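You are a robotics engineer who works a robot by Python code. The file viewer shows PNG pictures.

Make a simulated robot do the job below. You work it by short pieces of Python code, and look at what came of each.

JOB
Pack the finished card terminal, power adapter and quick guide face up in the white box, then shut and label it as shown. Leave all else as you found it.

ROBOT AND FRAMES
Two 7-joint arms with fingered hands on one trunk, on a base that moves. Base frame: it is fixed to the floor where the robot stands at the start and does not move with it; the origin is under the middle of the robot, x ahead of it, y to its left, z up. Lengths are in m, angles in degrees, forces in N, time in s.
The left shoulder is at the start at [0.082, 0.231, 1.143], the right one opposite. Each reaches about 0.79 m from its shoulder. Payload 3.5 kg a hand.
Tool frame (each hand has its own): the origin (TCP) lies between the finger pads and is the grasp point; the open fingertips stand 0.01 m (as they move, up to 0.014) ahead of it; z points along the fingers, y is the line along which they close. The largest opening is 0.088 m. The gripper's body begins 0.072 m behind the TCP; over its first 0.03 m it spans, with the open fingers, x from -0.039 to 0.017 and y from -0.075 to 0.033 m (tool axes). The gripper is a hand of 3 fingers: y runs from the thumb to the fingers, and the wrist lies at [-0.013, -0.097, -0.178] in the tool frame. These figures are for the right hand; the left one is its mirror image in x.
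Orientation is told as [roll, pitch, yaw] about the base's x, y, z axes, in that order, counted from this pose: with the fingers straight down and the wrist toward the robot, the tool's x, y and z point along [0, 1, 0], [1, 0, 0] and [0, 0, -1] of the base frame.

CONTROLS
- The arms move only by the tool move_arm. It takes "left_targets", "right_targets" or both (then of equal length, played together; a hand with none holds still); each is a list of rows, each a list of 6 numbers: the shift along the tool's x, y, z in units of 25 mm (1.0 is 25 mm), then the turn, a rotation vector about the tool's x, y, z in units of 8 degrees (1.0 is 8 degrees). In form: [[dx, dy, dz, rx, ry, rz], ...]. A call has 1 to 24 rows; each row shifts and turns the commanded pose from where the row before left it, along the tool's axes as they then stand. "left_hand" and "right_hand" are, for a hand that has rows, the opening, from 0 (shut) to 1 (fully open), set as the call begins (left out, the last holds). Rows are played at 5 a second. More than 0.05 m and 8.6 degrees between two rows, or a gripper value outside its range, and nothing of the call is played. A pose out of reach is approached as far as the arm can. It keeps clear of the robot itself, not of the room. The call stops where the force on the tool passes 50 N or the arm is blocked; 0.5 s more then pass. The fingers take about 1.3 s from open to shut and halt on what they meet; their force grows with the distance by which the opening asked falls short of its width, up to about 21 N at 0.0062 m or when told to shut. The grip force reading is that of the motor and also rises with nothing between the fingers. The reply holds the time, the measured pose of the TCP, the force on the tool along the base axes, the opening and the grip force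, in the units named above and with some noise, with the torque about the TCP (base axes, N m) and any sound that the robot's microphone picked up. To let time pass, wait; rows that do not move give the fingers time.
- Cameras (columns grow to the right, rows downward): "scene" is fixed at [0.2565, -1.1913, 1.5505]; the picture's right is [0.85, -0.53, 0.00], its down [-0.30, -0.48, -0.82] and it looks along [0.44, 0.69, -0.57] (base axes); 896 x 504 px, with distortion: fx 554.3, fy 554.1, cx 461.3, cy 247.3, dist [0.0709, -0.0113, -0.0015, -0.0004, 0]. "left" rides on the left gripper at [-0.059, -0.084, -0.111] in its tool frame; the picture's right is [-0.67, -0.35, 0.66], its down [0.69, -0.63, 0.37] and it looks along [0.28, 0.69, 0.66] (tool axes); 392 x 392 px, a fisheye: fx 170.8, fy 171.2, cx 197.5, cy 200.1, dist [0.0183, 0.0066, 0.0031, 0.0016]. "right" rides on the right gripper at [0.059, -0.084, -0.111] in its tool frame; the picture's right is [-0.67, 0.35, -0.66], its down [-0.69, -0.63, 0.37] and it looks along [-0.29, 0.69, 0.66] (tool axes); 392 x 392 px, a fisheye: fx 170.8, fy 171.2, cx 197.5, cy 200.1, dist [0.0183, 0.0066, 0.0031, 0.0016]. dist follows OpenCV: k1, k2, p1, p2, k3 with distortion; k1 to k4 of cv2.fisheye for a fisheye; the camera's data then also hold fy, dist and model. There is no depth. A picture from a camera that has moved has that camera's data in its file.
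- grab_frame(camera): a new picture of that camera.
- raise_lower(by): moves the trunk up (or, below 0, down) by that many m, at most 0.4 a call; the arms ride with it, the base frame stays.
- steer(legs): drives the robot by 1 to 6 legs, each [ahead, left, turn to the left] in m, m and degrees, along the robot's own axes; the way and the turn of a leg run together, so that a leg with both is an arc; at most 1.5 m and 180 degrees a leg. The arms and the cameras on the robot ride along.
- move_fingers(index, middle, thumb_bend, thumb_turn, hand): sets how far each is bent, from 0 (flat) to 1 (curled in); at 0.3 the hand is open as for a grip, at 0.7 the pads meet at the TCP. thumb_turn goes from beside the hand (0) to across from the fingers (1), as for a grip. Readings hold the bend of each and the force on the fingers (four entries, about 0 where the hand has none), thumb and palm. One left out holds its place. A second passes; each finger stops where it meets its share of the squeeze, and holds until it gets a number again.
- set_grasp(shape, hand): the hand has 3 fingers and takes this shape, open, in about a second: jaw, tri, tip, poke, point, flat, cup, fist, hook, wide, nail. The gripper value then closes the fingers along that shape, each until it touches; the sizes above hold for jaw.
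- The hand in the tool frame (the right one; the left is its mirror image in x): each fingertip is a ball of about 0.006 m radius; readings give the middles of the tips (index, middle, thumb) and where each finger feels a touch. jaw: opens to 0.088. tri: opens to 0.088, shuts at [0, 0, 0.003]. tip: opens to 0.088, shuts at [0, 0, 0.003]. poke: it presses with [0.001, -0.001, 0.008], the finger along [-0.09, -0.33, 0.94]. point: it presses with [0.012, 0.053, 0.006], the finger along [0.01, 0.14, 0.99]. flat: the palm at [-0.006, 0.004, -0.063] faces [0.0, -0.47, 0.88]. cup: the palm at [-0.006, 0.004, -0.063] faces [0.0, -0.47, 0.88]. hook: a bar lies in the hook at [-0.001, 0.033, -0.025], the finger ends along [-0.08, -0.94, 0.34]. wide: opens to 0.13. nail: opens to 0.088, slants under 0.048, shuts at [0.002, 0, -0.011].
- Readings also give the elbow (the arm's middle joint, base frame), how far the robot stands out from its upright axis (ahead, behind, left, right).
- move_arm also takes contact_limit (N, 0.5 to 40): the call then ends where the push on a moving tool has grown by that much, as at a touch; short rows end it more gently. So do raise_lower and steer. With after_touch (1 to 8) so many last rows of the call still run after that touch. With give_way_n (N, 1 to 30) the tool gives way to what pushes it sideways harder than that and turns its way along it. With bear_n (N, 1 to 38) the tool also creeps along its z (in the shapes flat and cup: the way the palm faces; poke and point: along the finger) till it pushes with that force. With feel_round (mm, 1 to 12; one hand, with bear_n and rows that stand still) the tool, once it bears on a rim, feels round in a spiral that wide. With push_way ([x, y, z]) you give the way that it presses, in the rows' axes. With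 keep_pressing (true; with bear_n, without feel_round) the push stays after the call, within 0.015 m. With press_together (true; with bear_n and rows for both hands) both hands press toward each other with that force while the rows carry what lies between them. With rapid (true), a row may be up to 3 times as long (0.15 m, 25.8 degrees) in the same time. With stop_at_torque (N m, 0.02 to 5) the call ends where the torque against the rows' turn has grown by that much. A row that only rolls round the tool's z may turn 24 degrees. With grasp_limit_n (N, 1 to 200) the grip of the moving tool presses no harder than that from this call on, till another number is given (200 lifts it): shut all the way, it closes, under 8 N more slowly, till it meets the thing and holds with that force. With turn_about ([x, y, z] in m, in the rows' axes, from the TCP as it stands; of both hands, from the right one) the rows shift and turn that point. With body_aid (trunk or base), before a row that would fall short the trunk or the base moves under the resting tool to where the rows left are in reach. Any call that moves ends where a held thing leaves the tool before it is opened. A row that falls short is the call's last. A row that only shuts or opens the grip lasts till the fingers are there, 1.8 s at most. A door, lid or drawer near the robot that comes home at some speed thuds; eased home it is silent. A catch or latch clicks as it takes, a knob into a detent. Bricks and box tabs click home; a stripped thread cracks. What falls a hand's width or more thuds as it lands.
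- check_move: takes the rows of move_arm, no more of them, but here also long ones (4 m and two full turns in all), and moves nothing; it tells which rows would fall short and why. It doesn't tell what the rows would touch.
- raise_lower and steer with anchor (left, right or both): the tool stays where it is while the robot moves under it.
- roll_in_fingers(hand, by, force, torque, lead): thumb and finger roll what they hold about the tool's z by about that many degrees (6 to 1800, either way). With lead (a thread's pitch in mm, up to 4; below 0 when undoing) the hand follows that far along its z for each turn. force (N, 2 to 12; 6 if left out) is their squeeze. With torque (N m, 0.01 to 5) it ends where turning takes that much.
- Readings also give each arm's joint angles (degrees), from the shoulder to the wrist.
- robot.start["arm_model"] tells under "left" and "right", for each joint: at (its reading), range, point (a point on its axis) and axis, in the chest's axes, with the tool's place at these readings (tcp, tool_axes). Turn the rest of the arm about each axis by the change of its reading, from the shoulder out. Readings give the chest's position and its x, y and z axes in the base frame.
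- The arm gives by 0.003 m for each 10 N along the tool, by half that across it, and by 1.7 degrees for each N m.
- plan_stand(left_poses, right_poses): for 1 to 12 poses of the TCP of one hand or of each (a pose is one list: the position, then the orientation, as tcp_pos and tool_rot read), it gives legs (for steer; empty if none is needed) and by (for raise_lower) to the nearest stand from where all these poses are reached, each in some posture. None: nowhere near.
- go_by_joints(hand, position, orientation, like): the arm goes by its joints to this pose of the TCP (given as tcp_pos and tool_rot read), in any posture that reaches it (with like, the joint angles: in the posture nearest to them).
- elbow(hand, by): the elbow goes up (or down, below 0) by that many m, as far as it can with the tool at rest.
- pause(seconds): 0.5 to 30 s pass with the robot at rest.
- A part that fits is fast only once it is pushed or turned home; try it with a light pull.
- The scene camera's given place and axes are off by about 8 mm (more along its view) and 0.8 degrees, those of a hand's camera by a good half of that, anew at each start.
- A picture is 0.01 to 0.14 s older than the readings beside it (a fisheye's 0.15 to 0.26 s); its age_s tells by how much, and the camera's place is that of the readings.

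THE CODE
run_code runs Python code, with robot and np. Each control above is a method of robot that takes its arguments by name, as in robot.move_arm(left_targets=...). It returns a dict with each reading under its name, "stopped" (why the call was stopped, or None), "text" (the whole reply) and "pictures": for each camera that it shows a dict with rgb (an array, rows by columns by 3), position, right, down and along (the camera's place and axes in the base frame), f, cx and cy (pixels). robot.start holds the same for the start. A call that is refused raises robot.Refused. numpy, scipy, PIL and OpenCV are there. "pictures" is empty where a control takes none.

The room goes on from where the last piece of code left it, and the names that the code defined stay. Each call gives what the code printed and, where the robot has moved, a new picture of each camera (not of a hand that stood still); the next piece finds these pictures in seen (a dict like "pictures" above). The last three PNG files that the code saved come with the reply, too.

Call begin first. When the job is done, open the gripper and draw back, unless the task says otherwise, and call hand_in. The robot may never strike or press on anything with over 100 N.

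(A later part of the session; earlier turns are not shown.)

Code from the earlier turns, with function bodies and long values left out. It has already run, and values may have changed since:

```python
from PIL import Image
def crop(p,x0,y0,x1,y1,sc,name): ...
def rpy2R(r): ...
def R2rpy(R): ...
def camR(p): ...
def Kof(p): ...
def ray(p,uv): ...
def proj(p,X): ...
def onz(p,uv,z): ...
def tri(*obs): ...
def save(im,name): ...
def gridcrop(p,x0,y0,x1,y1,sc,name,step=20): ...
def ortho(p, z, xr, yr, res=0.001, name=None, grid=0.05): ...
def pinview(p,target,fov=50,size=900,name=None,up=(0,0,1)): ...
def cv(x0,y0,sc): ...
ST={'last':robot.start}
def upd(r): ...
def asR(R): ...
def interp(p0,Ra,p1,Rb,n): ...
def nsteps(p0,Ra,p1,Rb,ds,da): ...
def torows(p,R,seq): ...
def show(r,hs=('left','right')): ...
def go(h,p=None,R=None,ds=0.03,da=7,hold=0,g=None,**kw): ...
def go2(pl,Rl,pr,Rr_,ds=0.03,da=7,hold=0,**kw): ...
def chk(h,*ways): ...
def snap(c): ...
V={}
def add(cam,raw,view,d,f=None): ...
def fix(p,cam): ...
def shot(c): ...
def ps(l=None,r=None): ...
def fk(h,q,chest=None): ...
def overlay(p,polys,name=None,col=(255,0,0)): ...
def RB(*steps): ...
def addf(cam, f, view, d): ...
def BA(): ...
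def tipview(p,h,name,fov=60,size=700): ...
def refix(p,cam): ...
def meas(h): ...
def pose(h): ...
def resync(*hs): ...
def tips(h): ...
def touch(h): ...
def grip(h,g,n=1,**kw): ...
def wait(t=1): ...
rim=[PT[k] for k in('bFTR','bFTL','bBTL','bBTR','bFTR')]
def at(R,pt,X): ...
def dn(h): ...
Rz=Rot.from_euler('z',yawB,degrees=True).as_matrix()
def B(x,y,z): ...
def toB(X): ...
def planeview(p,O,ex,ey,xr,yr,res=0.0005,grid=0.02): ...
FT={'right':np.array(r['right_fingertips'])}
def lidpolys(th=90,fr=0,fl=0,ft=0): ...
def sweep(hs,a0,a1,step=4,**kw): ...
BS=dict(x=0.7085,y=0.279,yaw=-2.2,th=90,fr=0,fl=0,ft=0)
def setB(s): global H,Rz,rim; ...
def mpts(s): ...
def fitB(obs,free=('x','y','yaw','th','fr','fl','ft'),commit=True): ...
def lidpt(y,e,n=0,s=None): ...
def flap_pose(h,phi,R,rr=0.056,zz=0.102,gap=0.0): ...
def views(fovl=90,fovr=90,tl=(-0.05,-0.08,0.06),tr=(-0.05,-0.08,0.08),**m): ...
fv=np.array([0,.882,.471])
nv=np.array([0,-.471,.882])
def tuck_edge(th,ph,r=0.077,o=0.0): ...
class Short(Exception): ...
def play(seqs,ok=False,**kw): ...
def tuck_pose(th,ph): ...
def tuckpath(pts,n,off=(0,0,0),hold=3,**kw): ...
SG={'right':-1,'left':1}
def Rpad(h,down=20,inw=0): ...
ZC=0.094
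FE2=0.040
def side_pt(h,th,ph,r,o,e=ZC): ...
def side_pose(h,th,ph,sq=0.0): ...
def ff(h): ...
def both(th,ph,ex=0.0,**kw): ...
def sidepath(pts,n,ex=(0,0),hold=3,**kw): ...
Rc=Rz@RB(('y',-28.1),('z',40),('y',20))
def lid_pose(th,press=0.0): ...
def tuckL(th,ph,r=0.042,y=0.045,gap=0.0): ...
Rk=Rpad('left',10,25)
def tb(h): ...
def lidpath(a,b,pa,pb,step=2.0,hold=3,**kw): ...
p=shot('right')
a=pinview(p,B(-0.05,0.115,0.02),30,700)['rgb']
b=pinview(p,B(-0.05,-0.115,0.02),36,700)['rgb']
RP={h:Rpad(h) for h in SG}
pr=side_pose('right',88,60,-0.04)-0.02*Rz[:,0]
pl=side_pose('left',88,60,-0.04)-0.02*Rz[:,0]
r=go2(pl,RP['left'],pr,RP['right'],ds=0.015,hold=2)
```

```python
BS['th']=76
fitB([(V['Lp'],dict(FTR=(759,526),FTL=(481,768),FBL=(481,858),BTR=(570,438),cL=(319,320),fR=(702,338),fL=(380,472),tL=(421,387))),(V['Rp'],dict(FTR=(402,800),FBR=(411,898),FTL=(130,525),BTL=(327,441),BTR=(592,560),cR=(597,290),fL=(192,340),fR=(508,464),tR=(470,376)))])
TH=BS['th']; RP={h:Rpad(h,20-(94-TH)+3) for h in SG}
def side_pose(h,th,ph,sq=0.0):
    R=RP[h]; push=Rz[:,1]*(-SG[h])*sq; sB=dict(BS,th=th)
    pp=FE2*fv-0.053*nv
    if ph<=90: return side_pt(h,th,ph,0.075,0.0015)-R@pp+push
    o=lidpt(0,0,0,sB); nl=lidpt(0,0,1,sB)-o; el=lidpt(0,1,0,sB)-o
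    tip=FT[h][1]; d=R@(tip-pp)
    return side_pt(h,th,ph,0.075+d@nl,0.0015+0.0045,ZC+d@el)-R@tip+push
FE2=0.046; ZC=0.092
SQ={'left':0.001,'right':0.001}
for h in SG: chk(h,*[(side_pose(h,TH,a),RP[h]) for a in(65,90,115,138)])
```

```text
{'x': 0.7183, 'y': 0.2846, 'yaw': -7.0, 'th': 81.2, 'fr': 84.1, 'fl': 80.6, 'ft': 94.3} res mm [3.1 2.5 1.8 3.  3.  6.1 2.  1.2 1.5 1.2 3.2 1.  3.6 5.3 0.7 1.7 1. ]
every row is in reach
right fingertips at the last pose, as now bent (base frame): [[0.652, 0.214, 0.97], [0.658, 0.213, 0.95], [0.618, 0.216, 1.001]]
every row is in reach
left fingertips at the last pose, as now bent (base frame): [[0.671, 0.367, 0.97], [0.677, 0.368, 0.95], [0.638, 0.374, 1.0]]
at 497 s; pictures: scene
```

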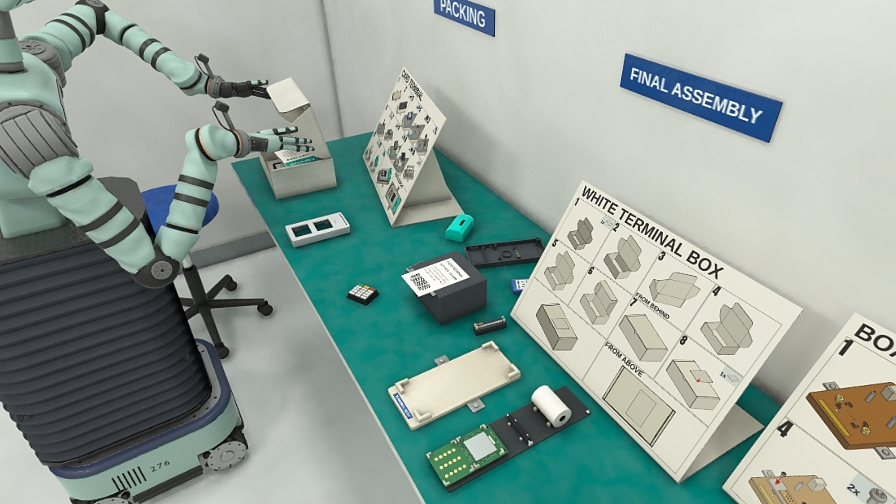

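```python
r=both(TH,65,-0.01,ds=0.012,quiet=True)
for a,b in(((TH,65),(TH,89)),((TH,89),(TH,115)),((TH,115),(TH,137))):
    r=sidepath([a,b],9,contact_limit=10)
    if r['bad']: break
views(90,90,tl=(-0.04,0.05,0.07),tr=(-0.04,-0.05,0.07),fr=135,fl=135)
```

```text
[81.1733 89.    ] L [0.13, 0.68, 0.04] [0.6, 0.1, 0.0, 0.1, 0.0, 0.1] [array([-0.07 ,  0.114,  0.089]), None, None]
      R [0.12, -0.4, -0.07] [0.0, 0.2, 0.0, 0.0, 0.0, 0.0] []
[ 81.1733 115.    ] L [-0.04, 1.15, 0.09] [0.2, 0.9, 0.0, 0.1, 0.1, 0.0] [None, array([-0.061,  0.093,  0.067]), None]
      R [-0.14, -1.68, -0.05] [0.0, 1.1, 0.0, 0.0, 0.1, 0.0] [None, array([-0.061, -0.093,  0.067]), None]
[ 81.1733 137.    ] L [0.2, 1.78, -0.03] [0.0, 1.4, 0.1, 0.0, 0.0, 0.0] [None, array([-0.051,  0.075,  0.07 ]), None]
      R [-0.57, -1.03, 0.32] [0.1, 1.3, 0.0, 0.1, 0.0, 0.0] [None, array([-0.05 , -0.074,  0.067]), None]
at 507 s; pictures: scene, right, left, a.png, b.png
```

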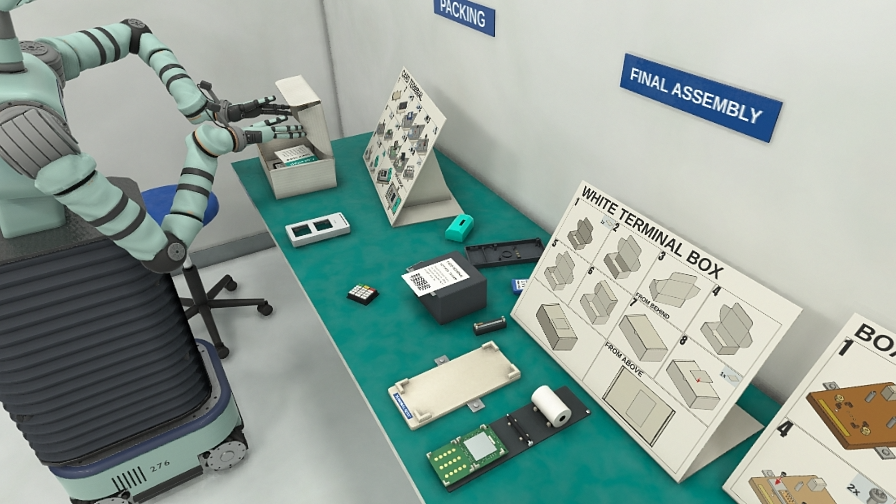

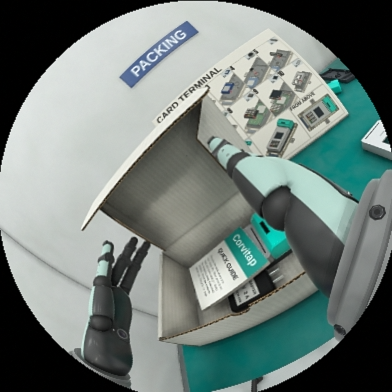

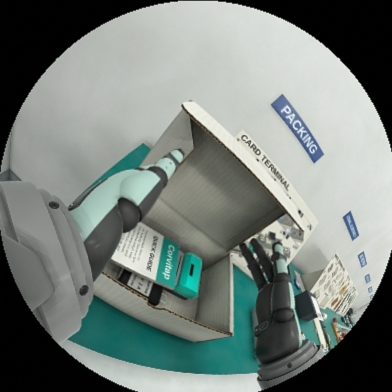

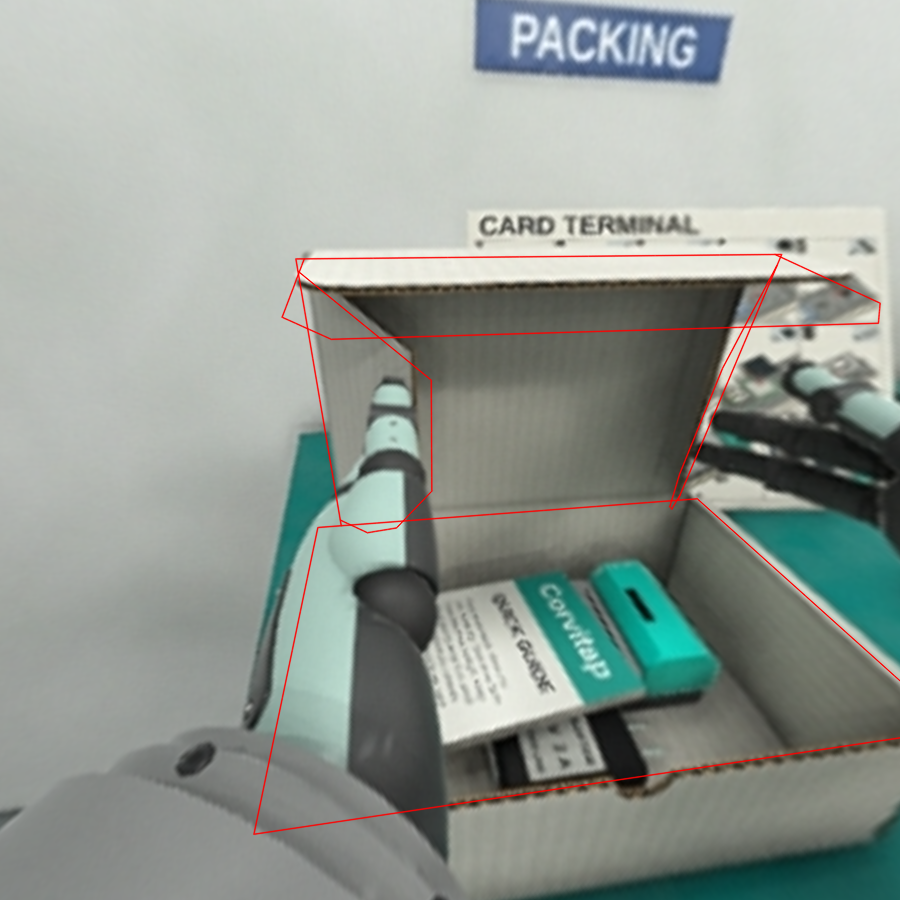

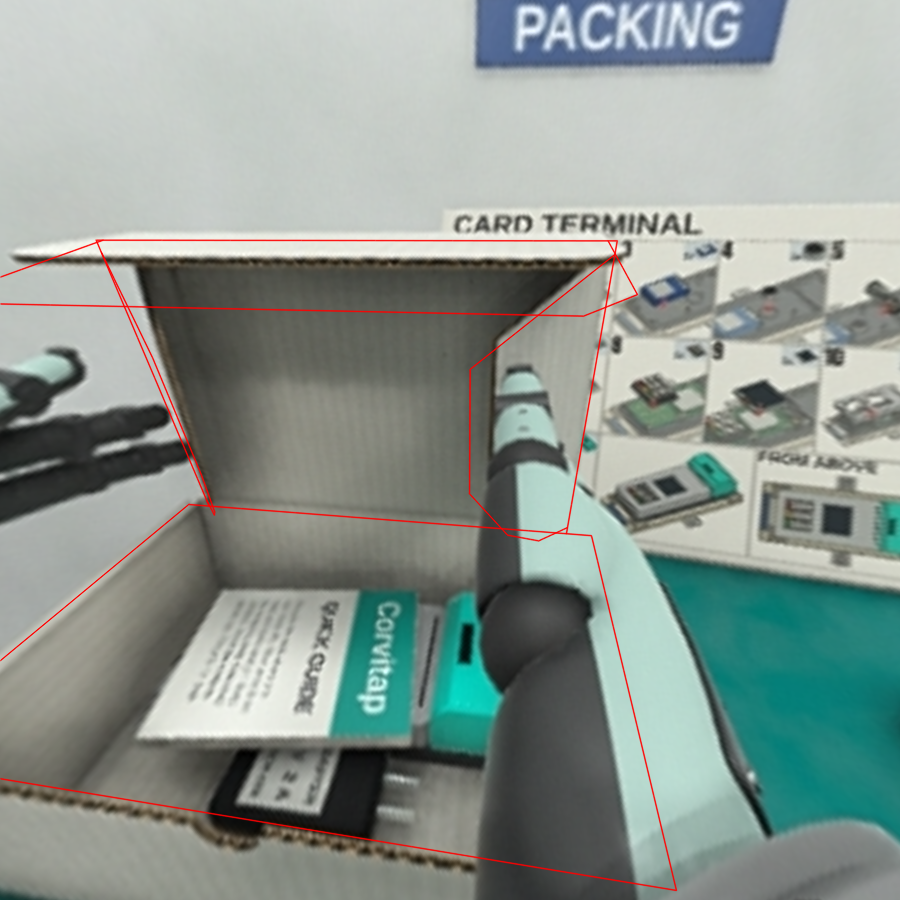

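```python
r=sidepath([(TH,137),(TH,140)],5,ex=(0.001,0.006),contact_limit=10)
wait(1.5)
views(90,90,tl=(-0.04,0.05,0.07),tr=(-0.04,-0.05,0.07),th=92,fr=135,fl=135); 
save(np.hstack([np.array(Image.open('a.png'))[200:700,200:900],np.array(Image.open('b.png'))[200:700,0:700]]),'c.png')
r=sidepath([(TH,137),(TH,100),(TH,70)],8)
r=both(TH,65,-0.02,ds=0.01,hold=2,quiet=True); wait(2)
views(90,90,tl=(-0.04,0.05,0.07),tr=(-0.04,-0.05,0.07),th=84,fr=92,fl=92)
```

```text
[ 81.1733 140.    ] L [-0.35, 1.28, 0.61] [0.0, 1.0, 0.1, 0.1, 0.1, 0.0] [None, array([-0.044,  0.073,  0.07 ]), None]
      R [-0.81, -1.17, -0.17] [0.0, 1.1, 0.0, 0.1, 0.0, 0.1] [None, array([-0.044, -0.07 ,  0.069]), None]
[81.1733 70.    ] L [-0.09, -0.01, -0.18] [0.1, 0.0, 0.0, 0.0, 0.0, 0.0] []
      R [0.33, 0.0, 0.09] [0.0, 0.0, 0.0, 0.0, 0.0, 0.0] []
at 518 s; pictures: scene, right, left, c.png, a.png, b.png
```

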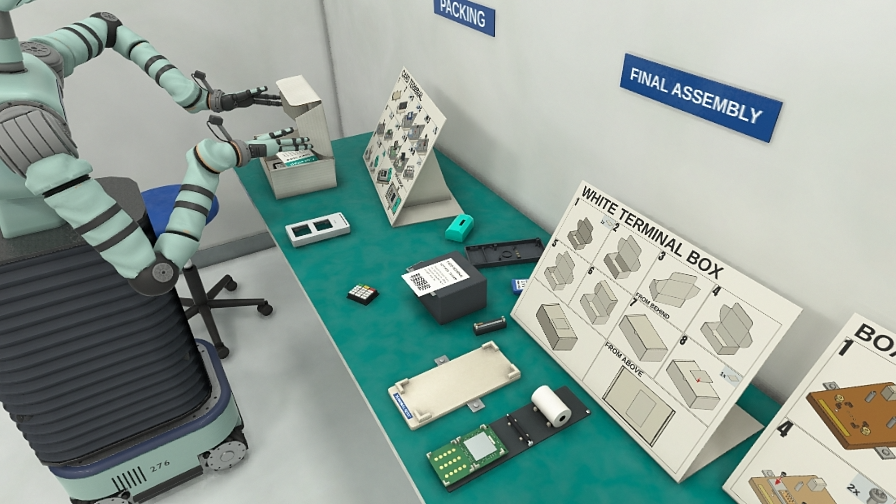

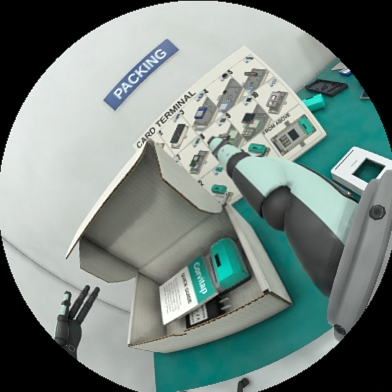

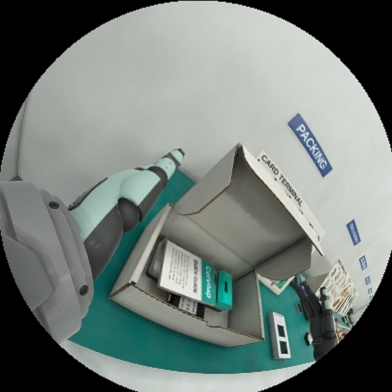

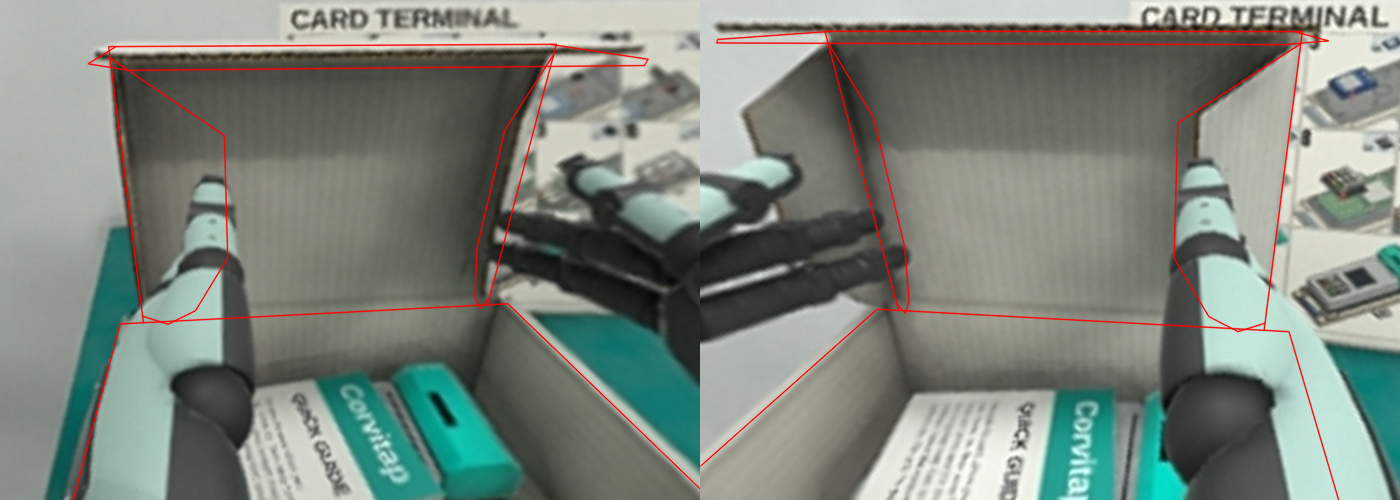

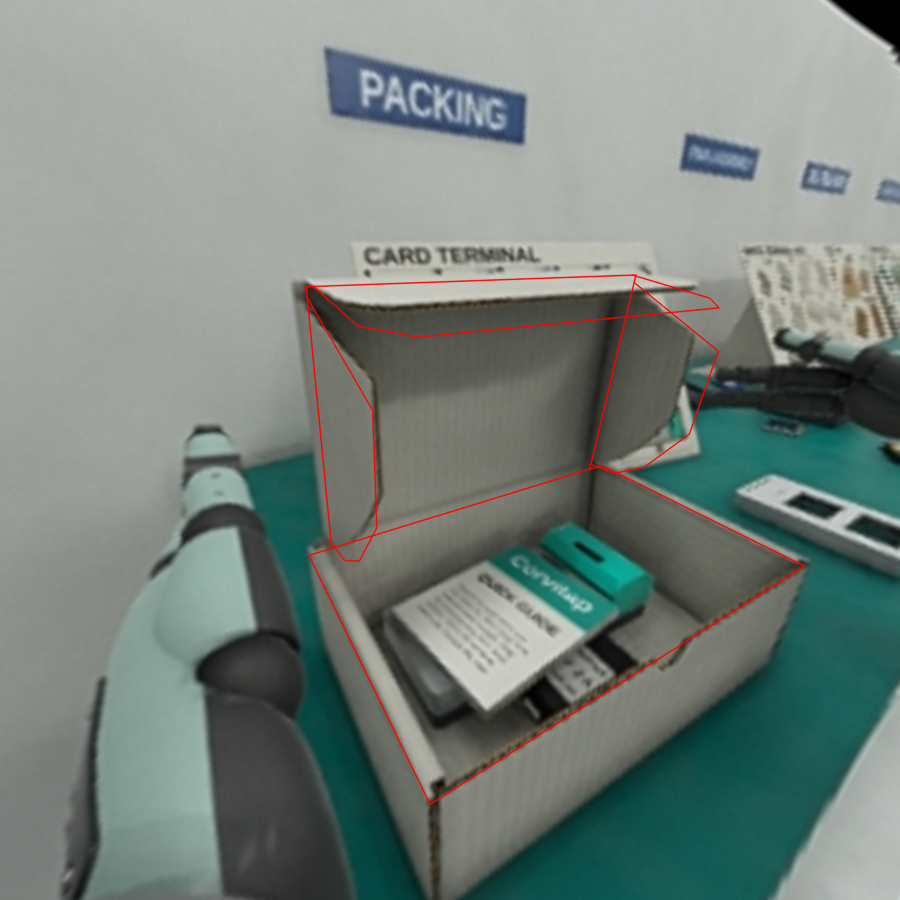

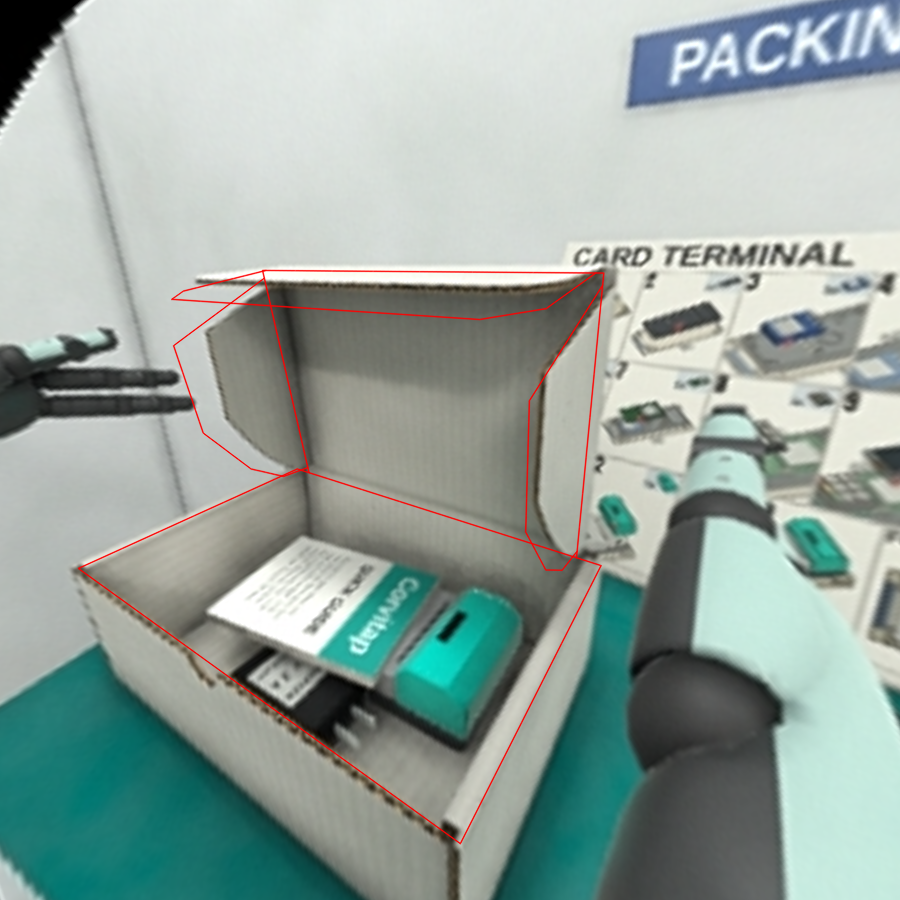

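```python
BS.update(th=91,fr=92,fl=92)
fitB([(V['Lp'],dict(FTR=(809,564),FTL=(431,790),BTR=(600,464),cL=(293,281),fR=(692,331),gR=(678,413),fL=(377,378),gL=(380,497),tL=(340,302))),(V['Rp'],dict(FTR=(458,838),FTL=(73,566),BTL=(300,466),BTR=(600,560),cR=(614,268),fL=(207,331),gL=(225,415),fR=(543,378),gR=(539,508)))])
views(90,90,tl=(-0.04,0.05,0.07),tr=(-0.04,-0.05,0.07))
```

```text
{'x': 0.7205, 'y': 0.2848, 'yaw': -7.2, 'th': 90.5, 'fr': 91.5, 'fl': 98.9, 'ft': 93.6} res mm [4.4 3.4 0.8 0.7 2.8 3.  1.9 1.6 8.1 0.9 4.2 1.5 1.8 0.9 2.4 1.7 4.5 2.7]
at 518 s; pictures: a.png, b.png
```

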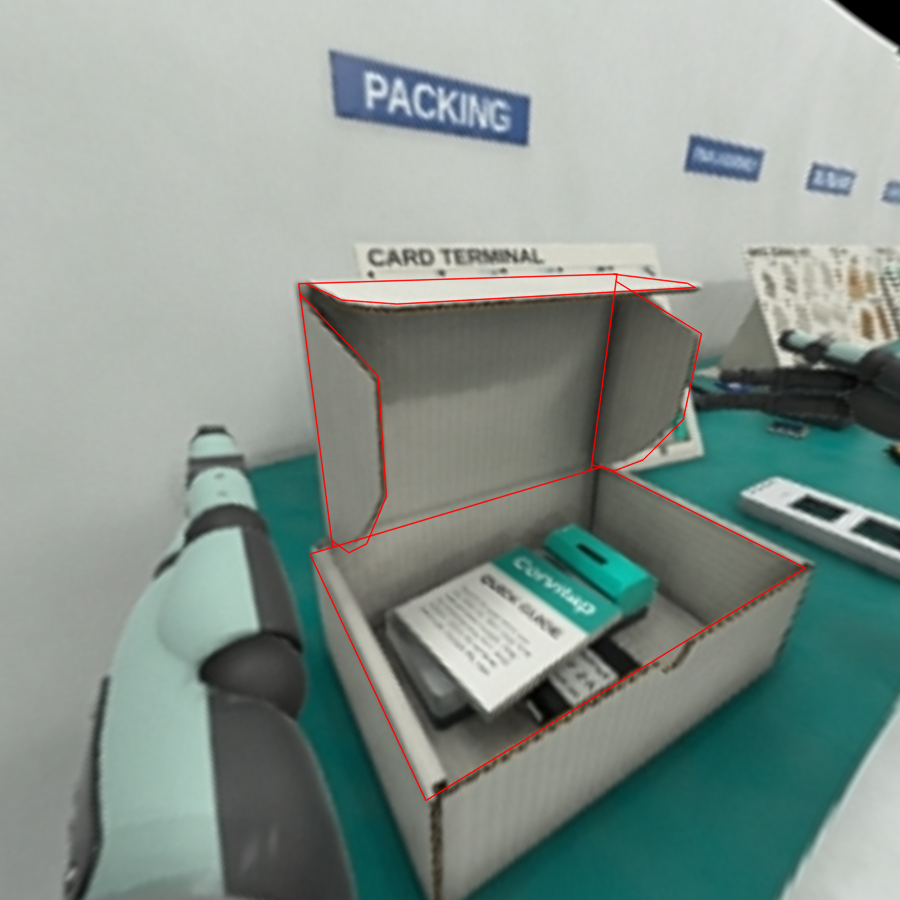

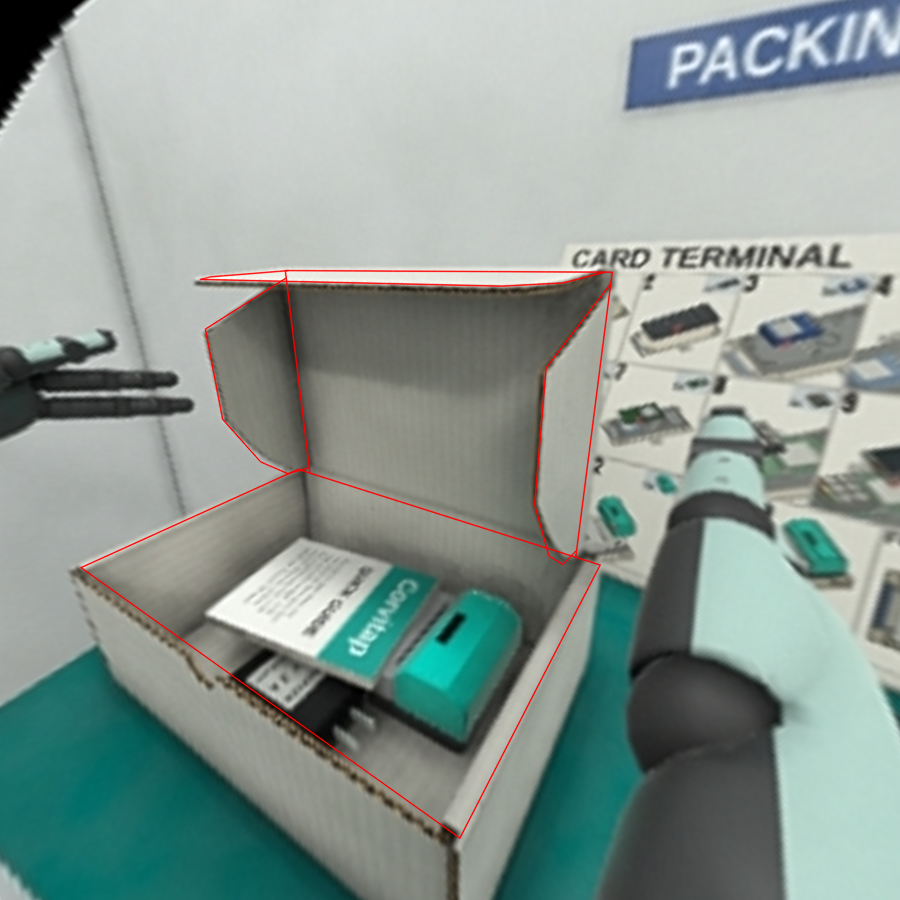

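```python
Rk=Rpad('left',10,25); Rc=Rz@RB(('y',-28.1),('z',40),('y',20))
r=go('left',B(-0.17,0.25,0.05)-Rk@FT['left'][1],Rk,quiet=True)
r=go('right',[0.59,0.05,0.99],None,quiet=True)
r=go('right',[0.58,0.02,1.06],Rc,quiet=True)
r=go('right',[0.60,0.14,1.07],Rc,quiet=True)
r=go('right',lid_pose(92,-0.025),Rc,ds=0.02,hold=1,quiet=True)
r=go('right',lid_pose(92,-0.004),Rc,ds=0.006,hold=1,quiet=True)
r=go('right',lid_pose(92,0.008),Rc,ds=0.0012,contact_limit=3); print(tb('right'),(meas('right')[0]-lid_pose(92))@(Rc@nv))
r=lidpath(92,78,0.009,0.007,contact_limit=6)
if not r['bad']: r=lidpath(78,64,0.007,0.005,contact_limit=5)
if not r['bad']: r=lidpath(64,52,0.005,0.004,contact_limit=4)
views(60,90,tl=(-0.06,0.0,0.04),tr=(-0.08,-0.02,0.03),th=52)
```

```text
right pos [0.6715, 0.254, 0.9981] rot [13.0, -12.3, 28.4] F [0.1, 0.2, -0.4] gap 0.0806 gf 0.1 ff [0.4, 0.0, 0.0, 0.1, 0.0, 0.0] J [87.4, 46.0, -64.5, 89.2, 82.1, -54.7, 56.7]
  > right joints allow a turn about the tool's z of: [120.0, -80.0]
[array([-0.002, -0.002,  0.162]), None, None] 0.00828704669891727
78 [0.55, 0.28, 1.59] [0.3, 0.4, 0.1, 0.0, 0.0, 0.0] [array([-0.035,  0.004,  0.157]), array([-0.036, -0.022,  0.157]), None] [-0.032  0.     0.158] []
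64 [0.26, -0.25, 2.81] [2.0, 0.1, 0.0, 0.0, 0.1, 0.0] [array([-0.071,  0.005,  0.146]), None, None] [-0.069 -0.     0.146] []
52 [0.9, 0.21, 0.89] [1.2, 0.0, 0.1, 0.0, 0.0, 0.1] [array([-0.099,  0.006,  0.125]), None, None] [-0.098  0.     0.128] []
at 539 s; pictures: scene, right, left, a.png, b.png
```

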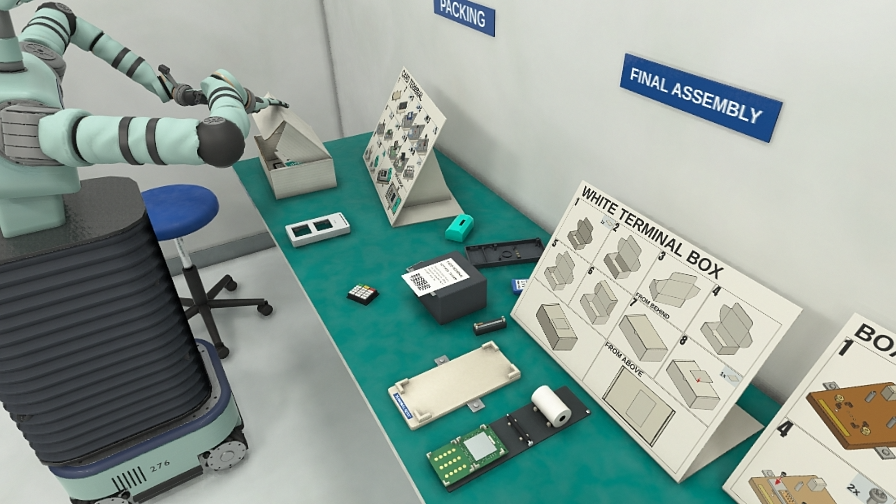

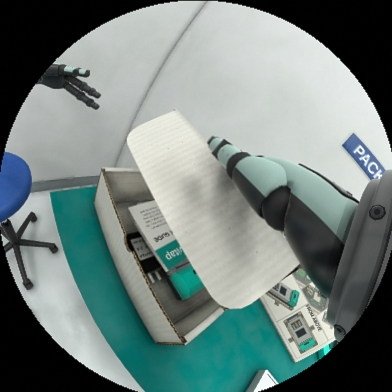

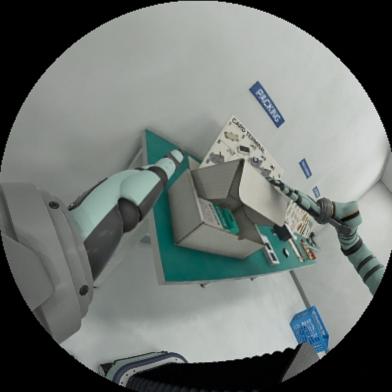

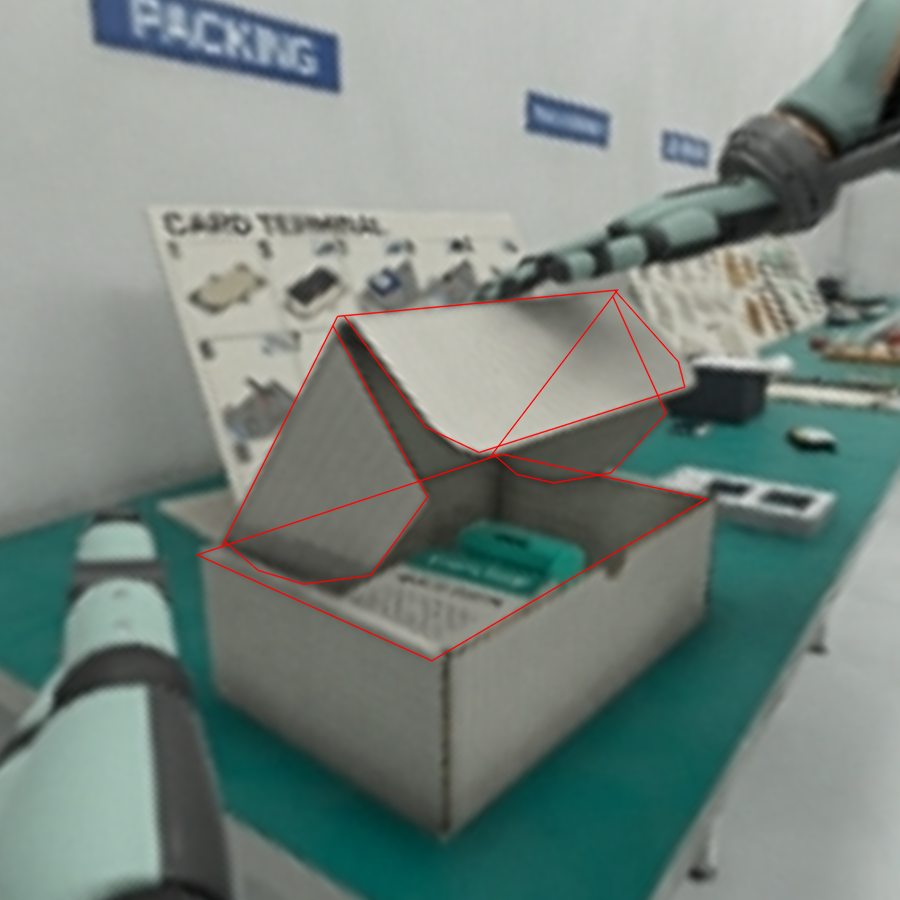

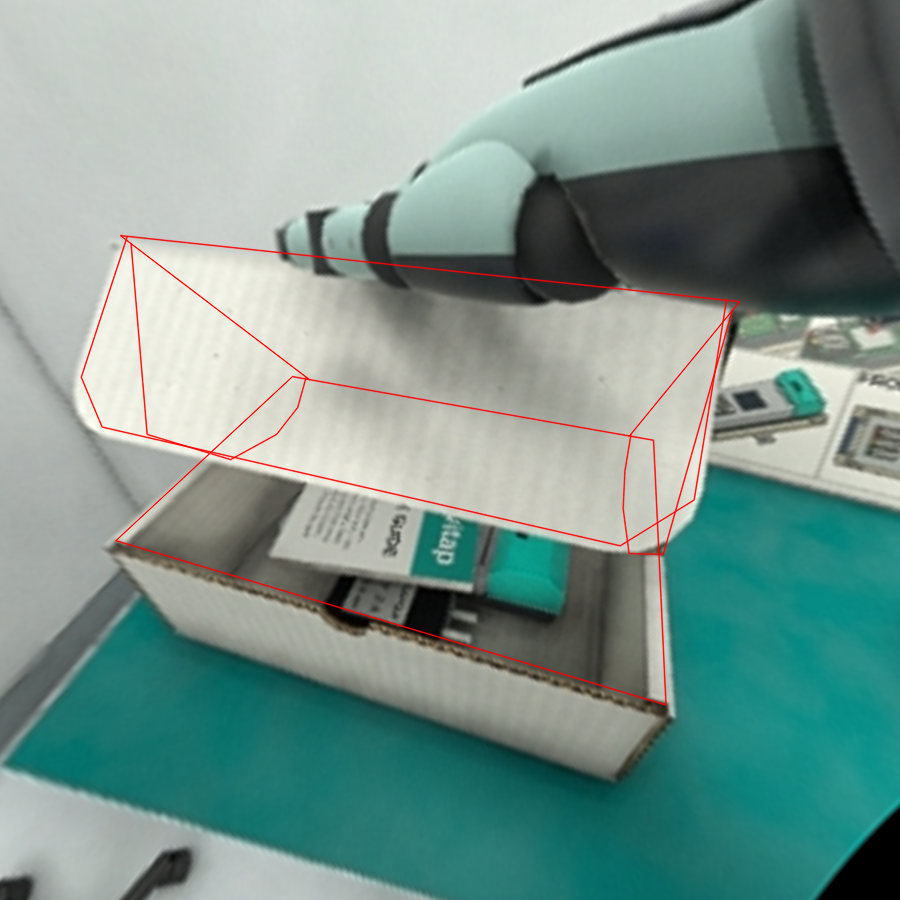

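```python
r=lidpath(52,37,0.004,0.003,contact_limit=4)
def tuckL(th,ph,r=0.042,y=0.05,gap=0.0):
    return tuck_edge(th,ph,r,0.0015+0.0075+gap)+y*Rz[:,1]-Rk@FT['left'][1]
FT['left']=np.array(ST['last']['left_fingertips'])
r=go('left',B(-0.215,0.19,0.06)-Rk@FT['left'][1],Rk,quiet=True)
r=go('left',tuckL(36,93,gap=0.035),Rk,ds=0.02,quiet=True)
r=go('left',tuckL(36,93,gap=0.008),Rk,ds=0.008,hold=2); print(toB(tips('left')),toB(tips('right')))
views(70,90,tl=(-0.13,0.0,0.04),tr=(-0.15,0.0,0.02),th=36)
sc=shot('scene'); q=pinview(sc,B(-0.12,-0.05,0.03),12,800); overlay(q,[rim]+lidpolys(36,92,99,93.6),'c.png')
```

```text
37 [0.69, -0.15, 1.49] [1.4, 0.0, 0.0, 0.1, 0.0, 0.0] [array([-0.131,  0.002,  0.097]), None, None] [-0.128 -0.     0.098] []
left pos [0.4761, 0.3473, 0.9718] rot [-85.4, 8.4, -3.6] F [1.0, -0.1, 0.3] gap 0.0 gf 0.1 ff [0.0, 0.0, 0.0, 0.0, 0.1, 0.1] J [70.1, 81.5, -89.6, 133.1, 104.3, 26.8, 48.5]
  > left joints allow a turn about the tool's z of: [360.0, -120.0]
[[-0.1692  0.0567  0.0899]
 [-0.1665  0.0504  0.0694]
 [-0.1995  0.07    0.1192]] [[-0.1192  0.0115  0.1032]
 [-0.1021  0.0034  0.0901]
 [-0.1619  0.0065  0.1131]]
at 546 s; pictures: scene, right, left, a.png, b.png, c.png
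```

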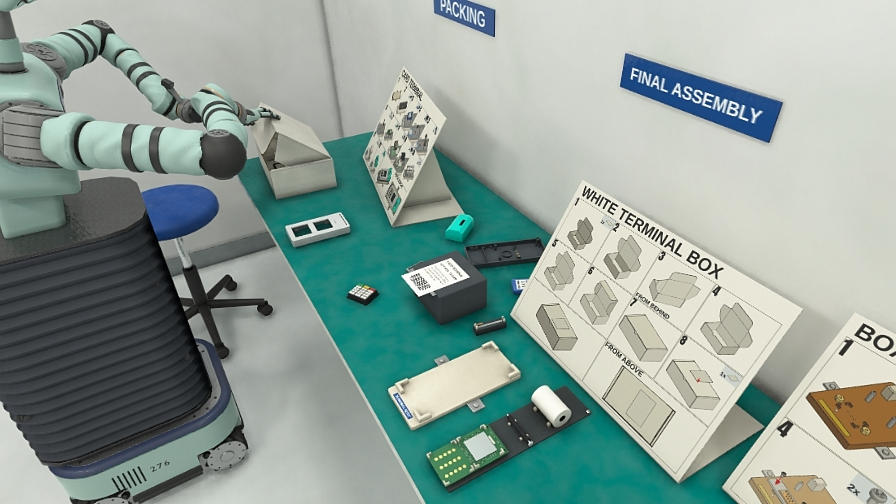

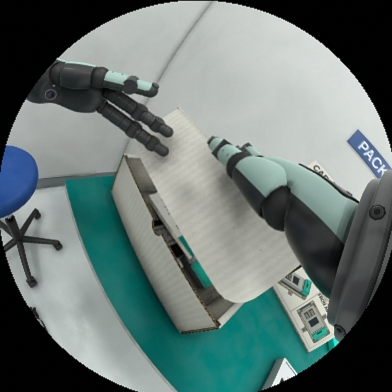

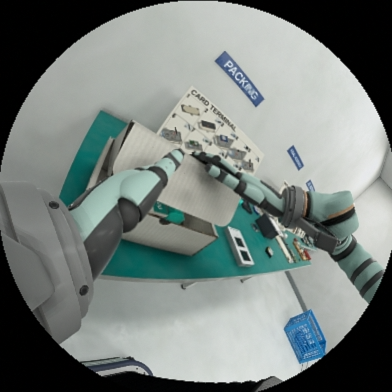

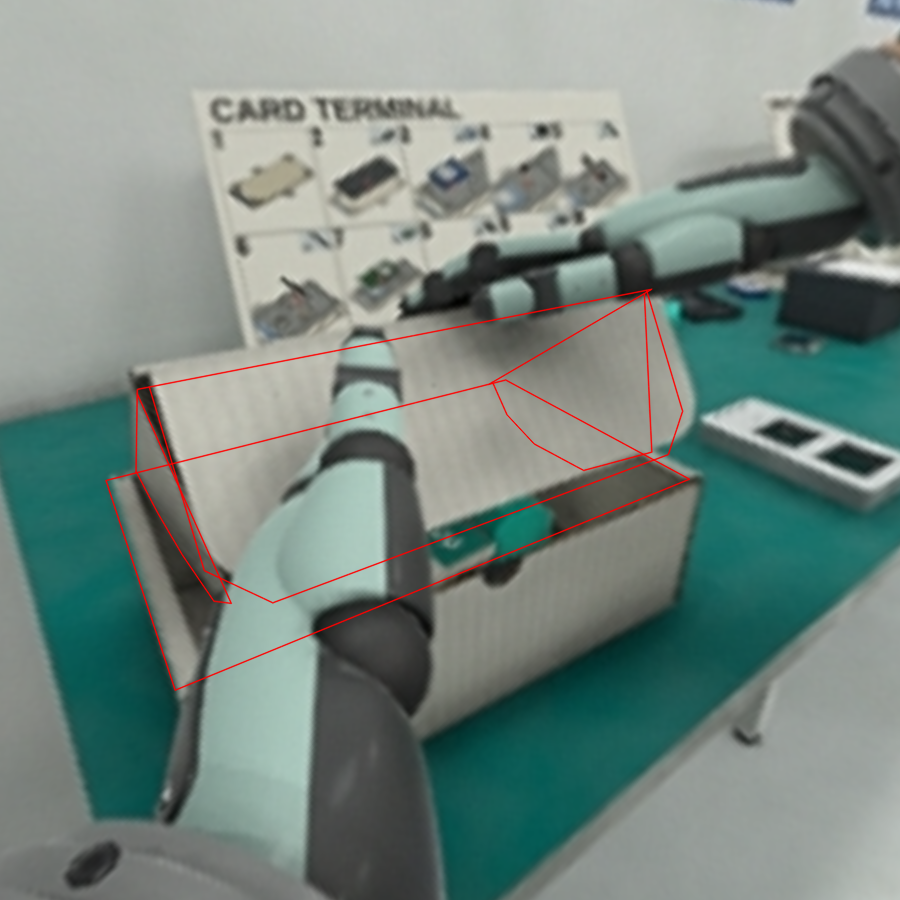

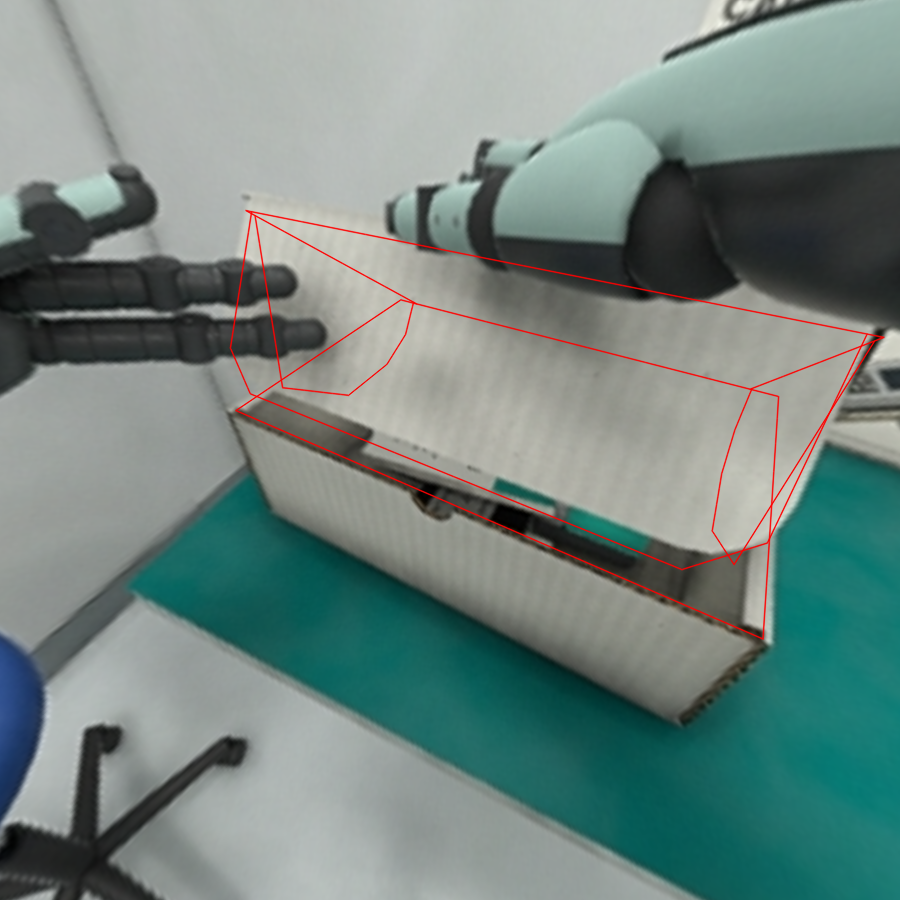

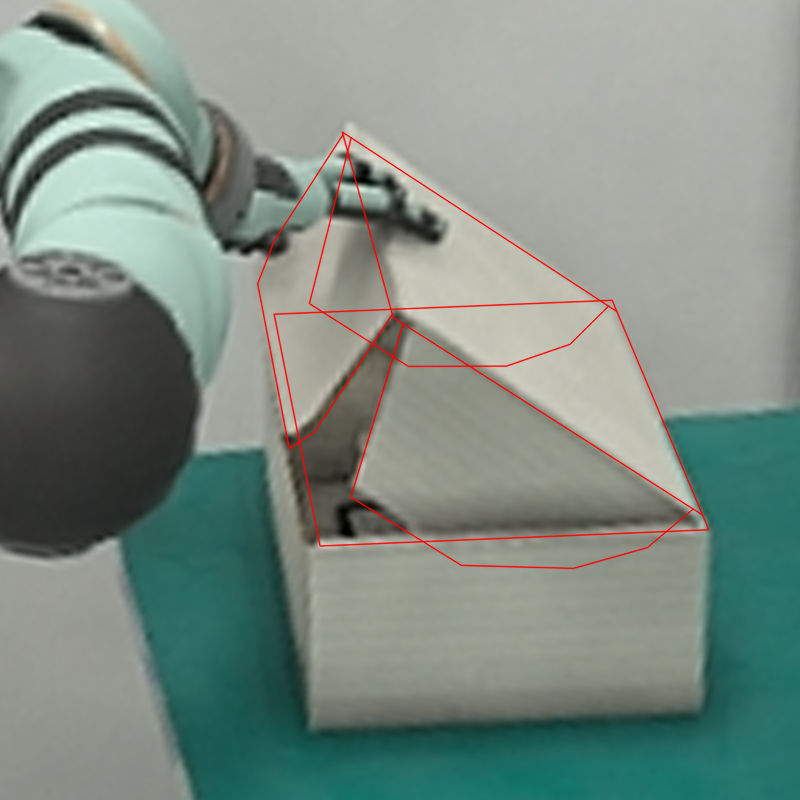

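```python
def duo(pts,n,r=0.046,press=0.003,hold=3,**kw):
    pts=np.array(pts,float); A=[]
    for a,b in zip(pts[:-1],pts[1:]): A+=[a+(b-a)*i/n for i in range(1,n+1)]
    sq={'right':[(lid_pose(a[0],press),Rc) for a in A],'left':[(tuckL(a[0],a[1],r),Rk) for a in A]}
    for h in sq: sq[h]+=[sq[h][-1]]*hold
    x=play(sq,quiet=True,**kw)
    print(pts[-1],'L',x.get('left_mean force'),x['left_finger forces'],tb('left')); print('      R',x.get('right_mean force'),x['right_finger forces'],tb('right'))
    return x
def sview(th,ft,name='c.png'):
    sc=shot('scene'); q=pinview(sc,B(-0.12,-0.05,0.02),9,800); im=overlay(q,[rim]+lidpolys(th,92,99,ft)); save(np.hstack([q['rgb'],im]),name)
r=go('left',tuckL(37,90,0.046),Rk,ds=0.004,quiet=True)
r=duo([(37,90),(36,111)],9,contact_limit=7)
if not r['bad']: r=duo([(36,111),(32,111)],5,contact_limit=5)
views(70,90,tl=(-0.13,0.0,0.04),tr=(-0.15,0.0,0.02),th=32,ft=111); sview(32,111)
```

```text
[ 36. 111.] L [-2.81, -0.5, 0.78] [0.0, 3.0, 0.0, 0.0, 0.0, 0.0] [None, array([-0.143,  0.053,  0.048]), None]
      R [0.34, 0.06, 0.94] [1.0, 0.0, 0.0, 0.0, 0.0, 0.0] [array([-0.133,  0.003,  0.094]), None, None]
[ 32. 111.] L [-2.99, 0.18, 1.64] [0.0, 3.7, 0.0, 0.1, 0.0, 0.0] [None, array([-0.144,  0.056,  0.044]), None]
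      R [0.1, -0.14, 0.88] [0.5, 0.0, 0.1, 0.0, 0.1, 0.0] [array([-0.132,  0.011,  0.082]), None, None]
at 552 s; pictures: scene, right, left, a.png, b.png, c.png
```

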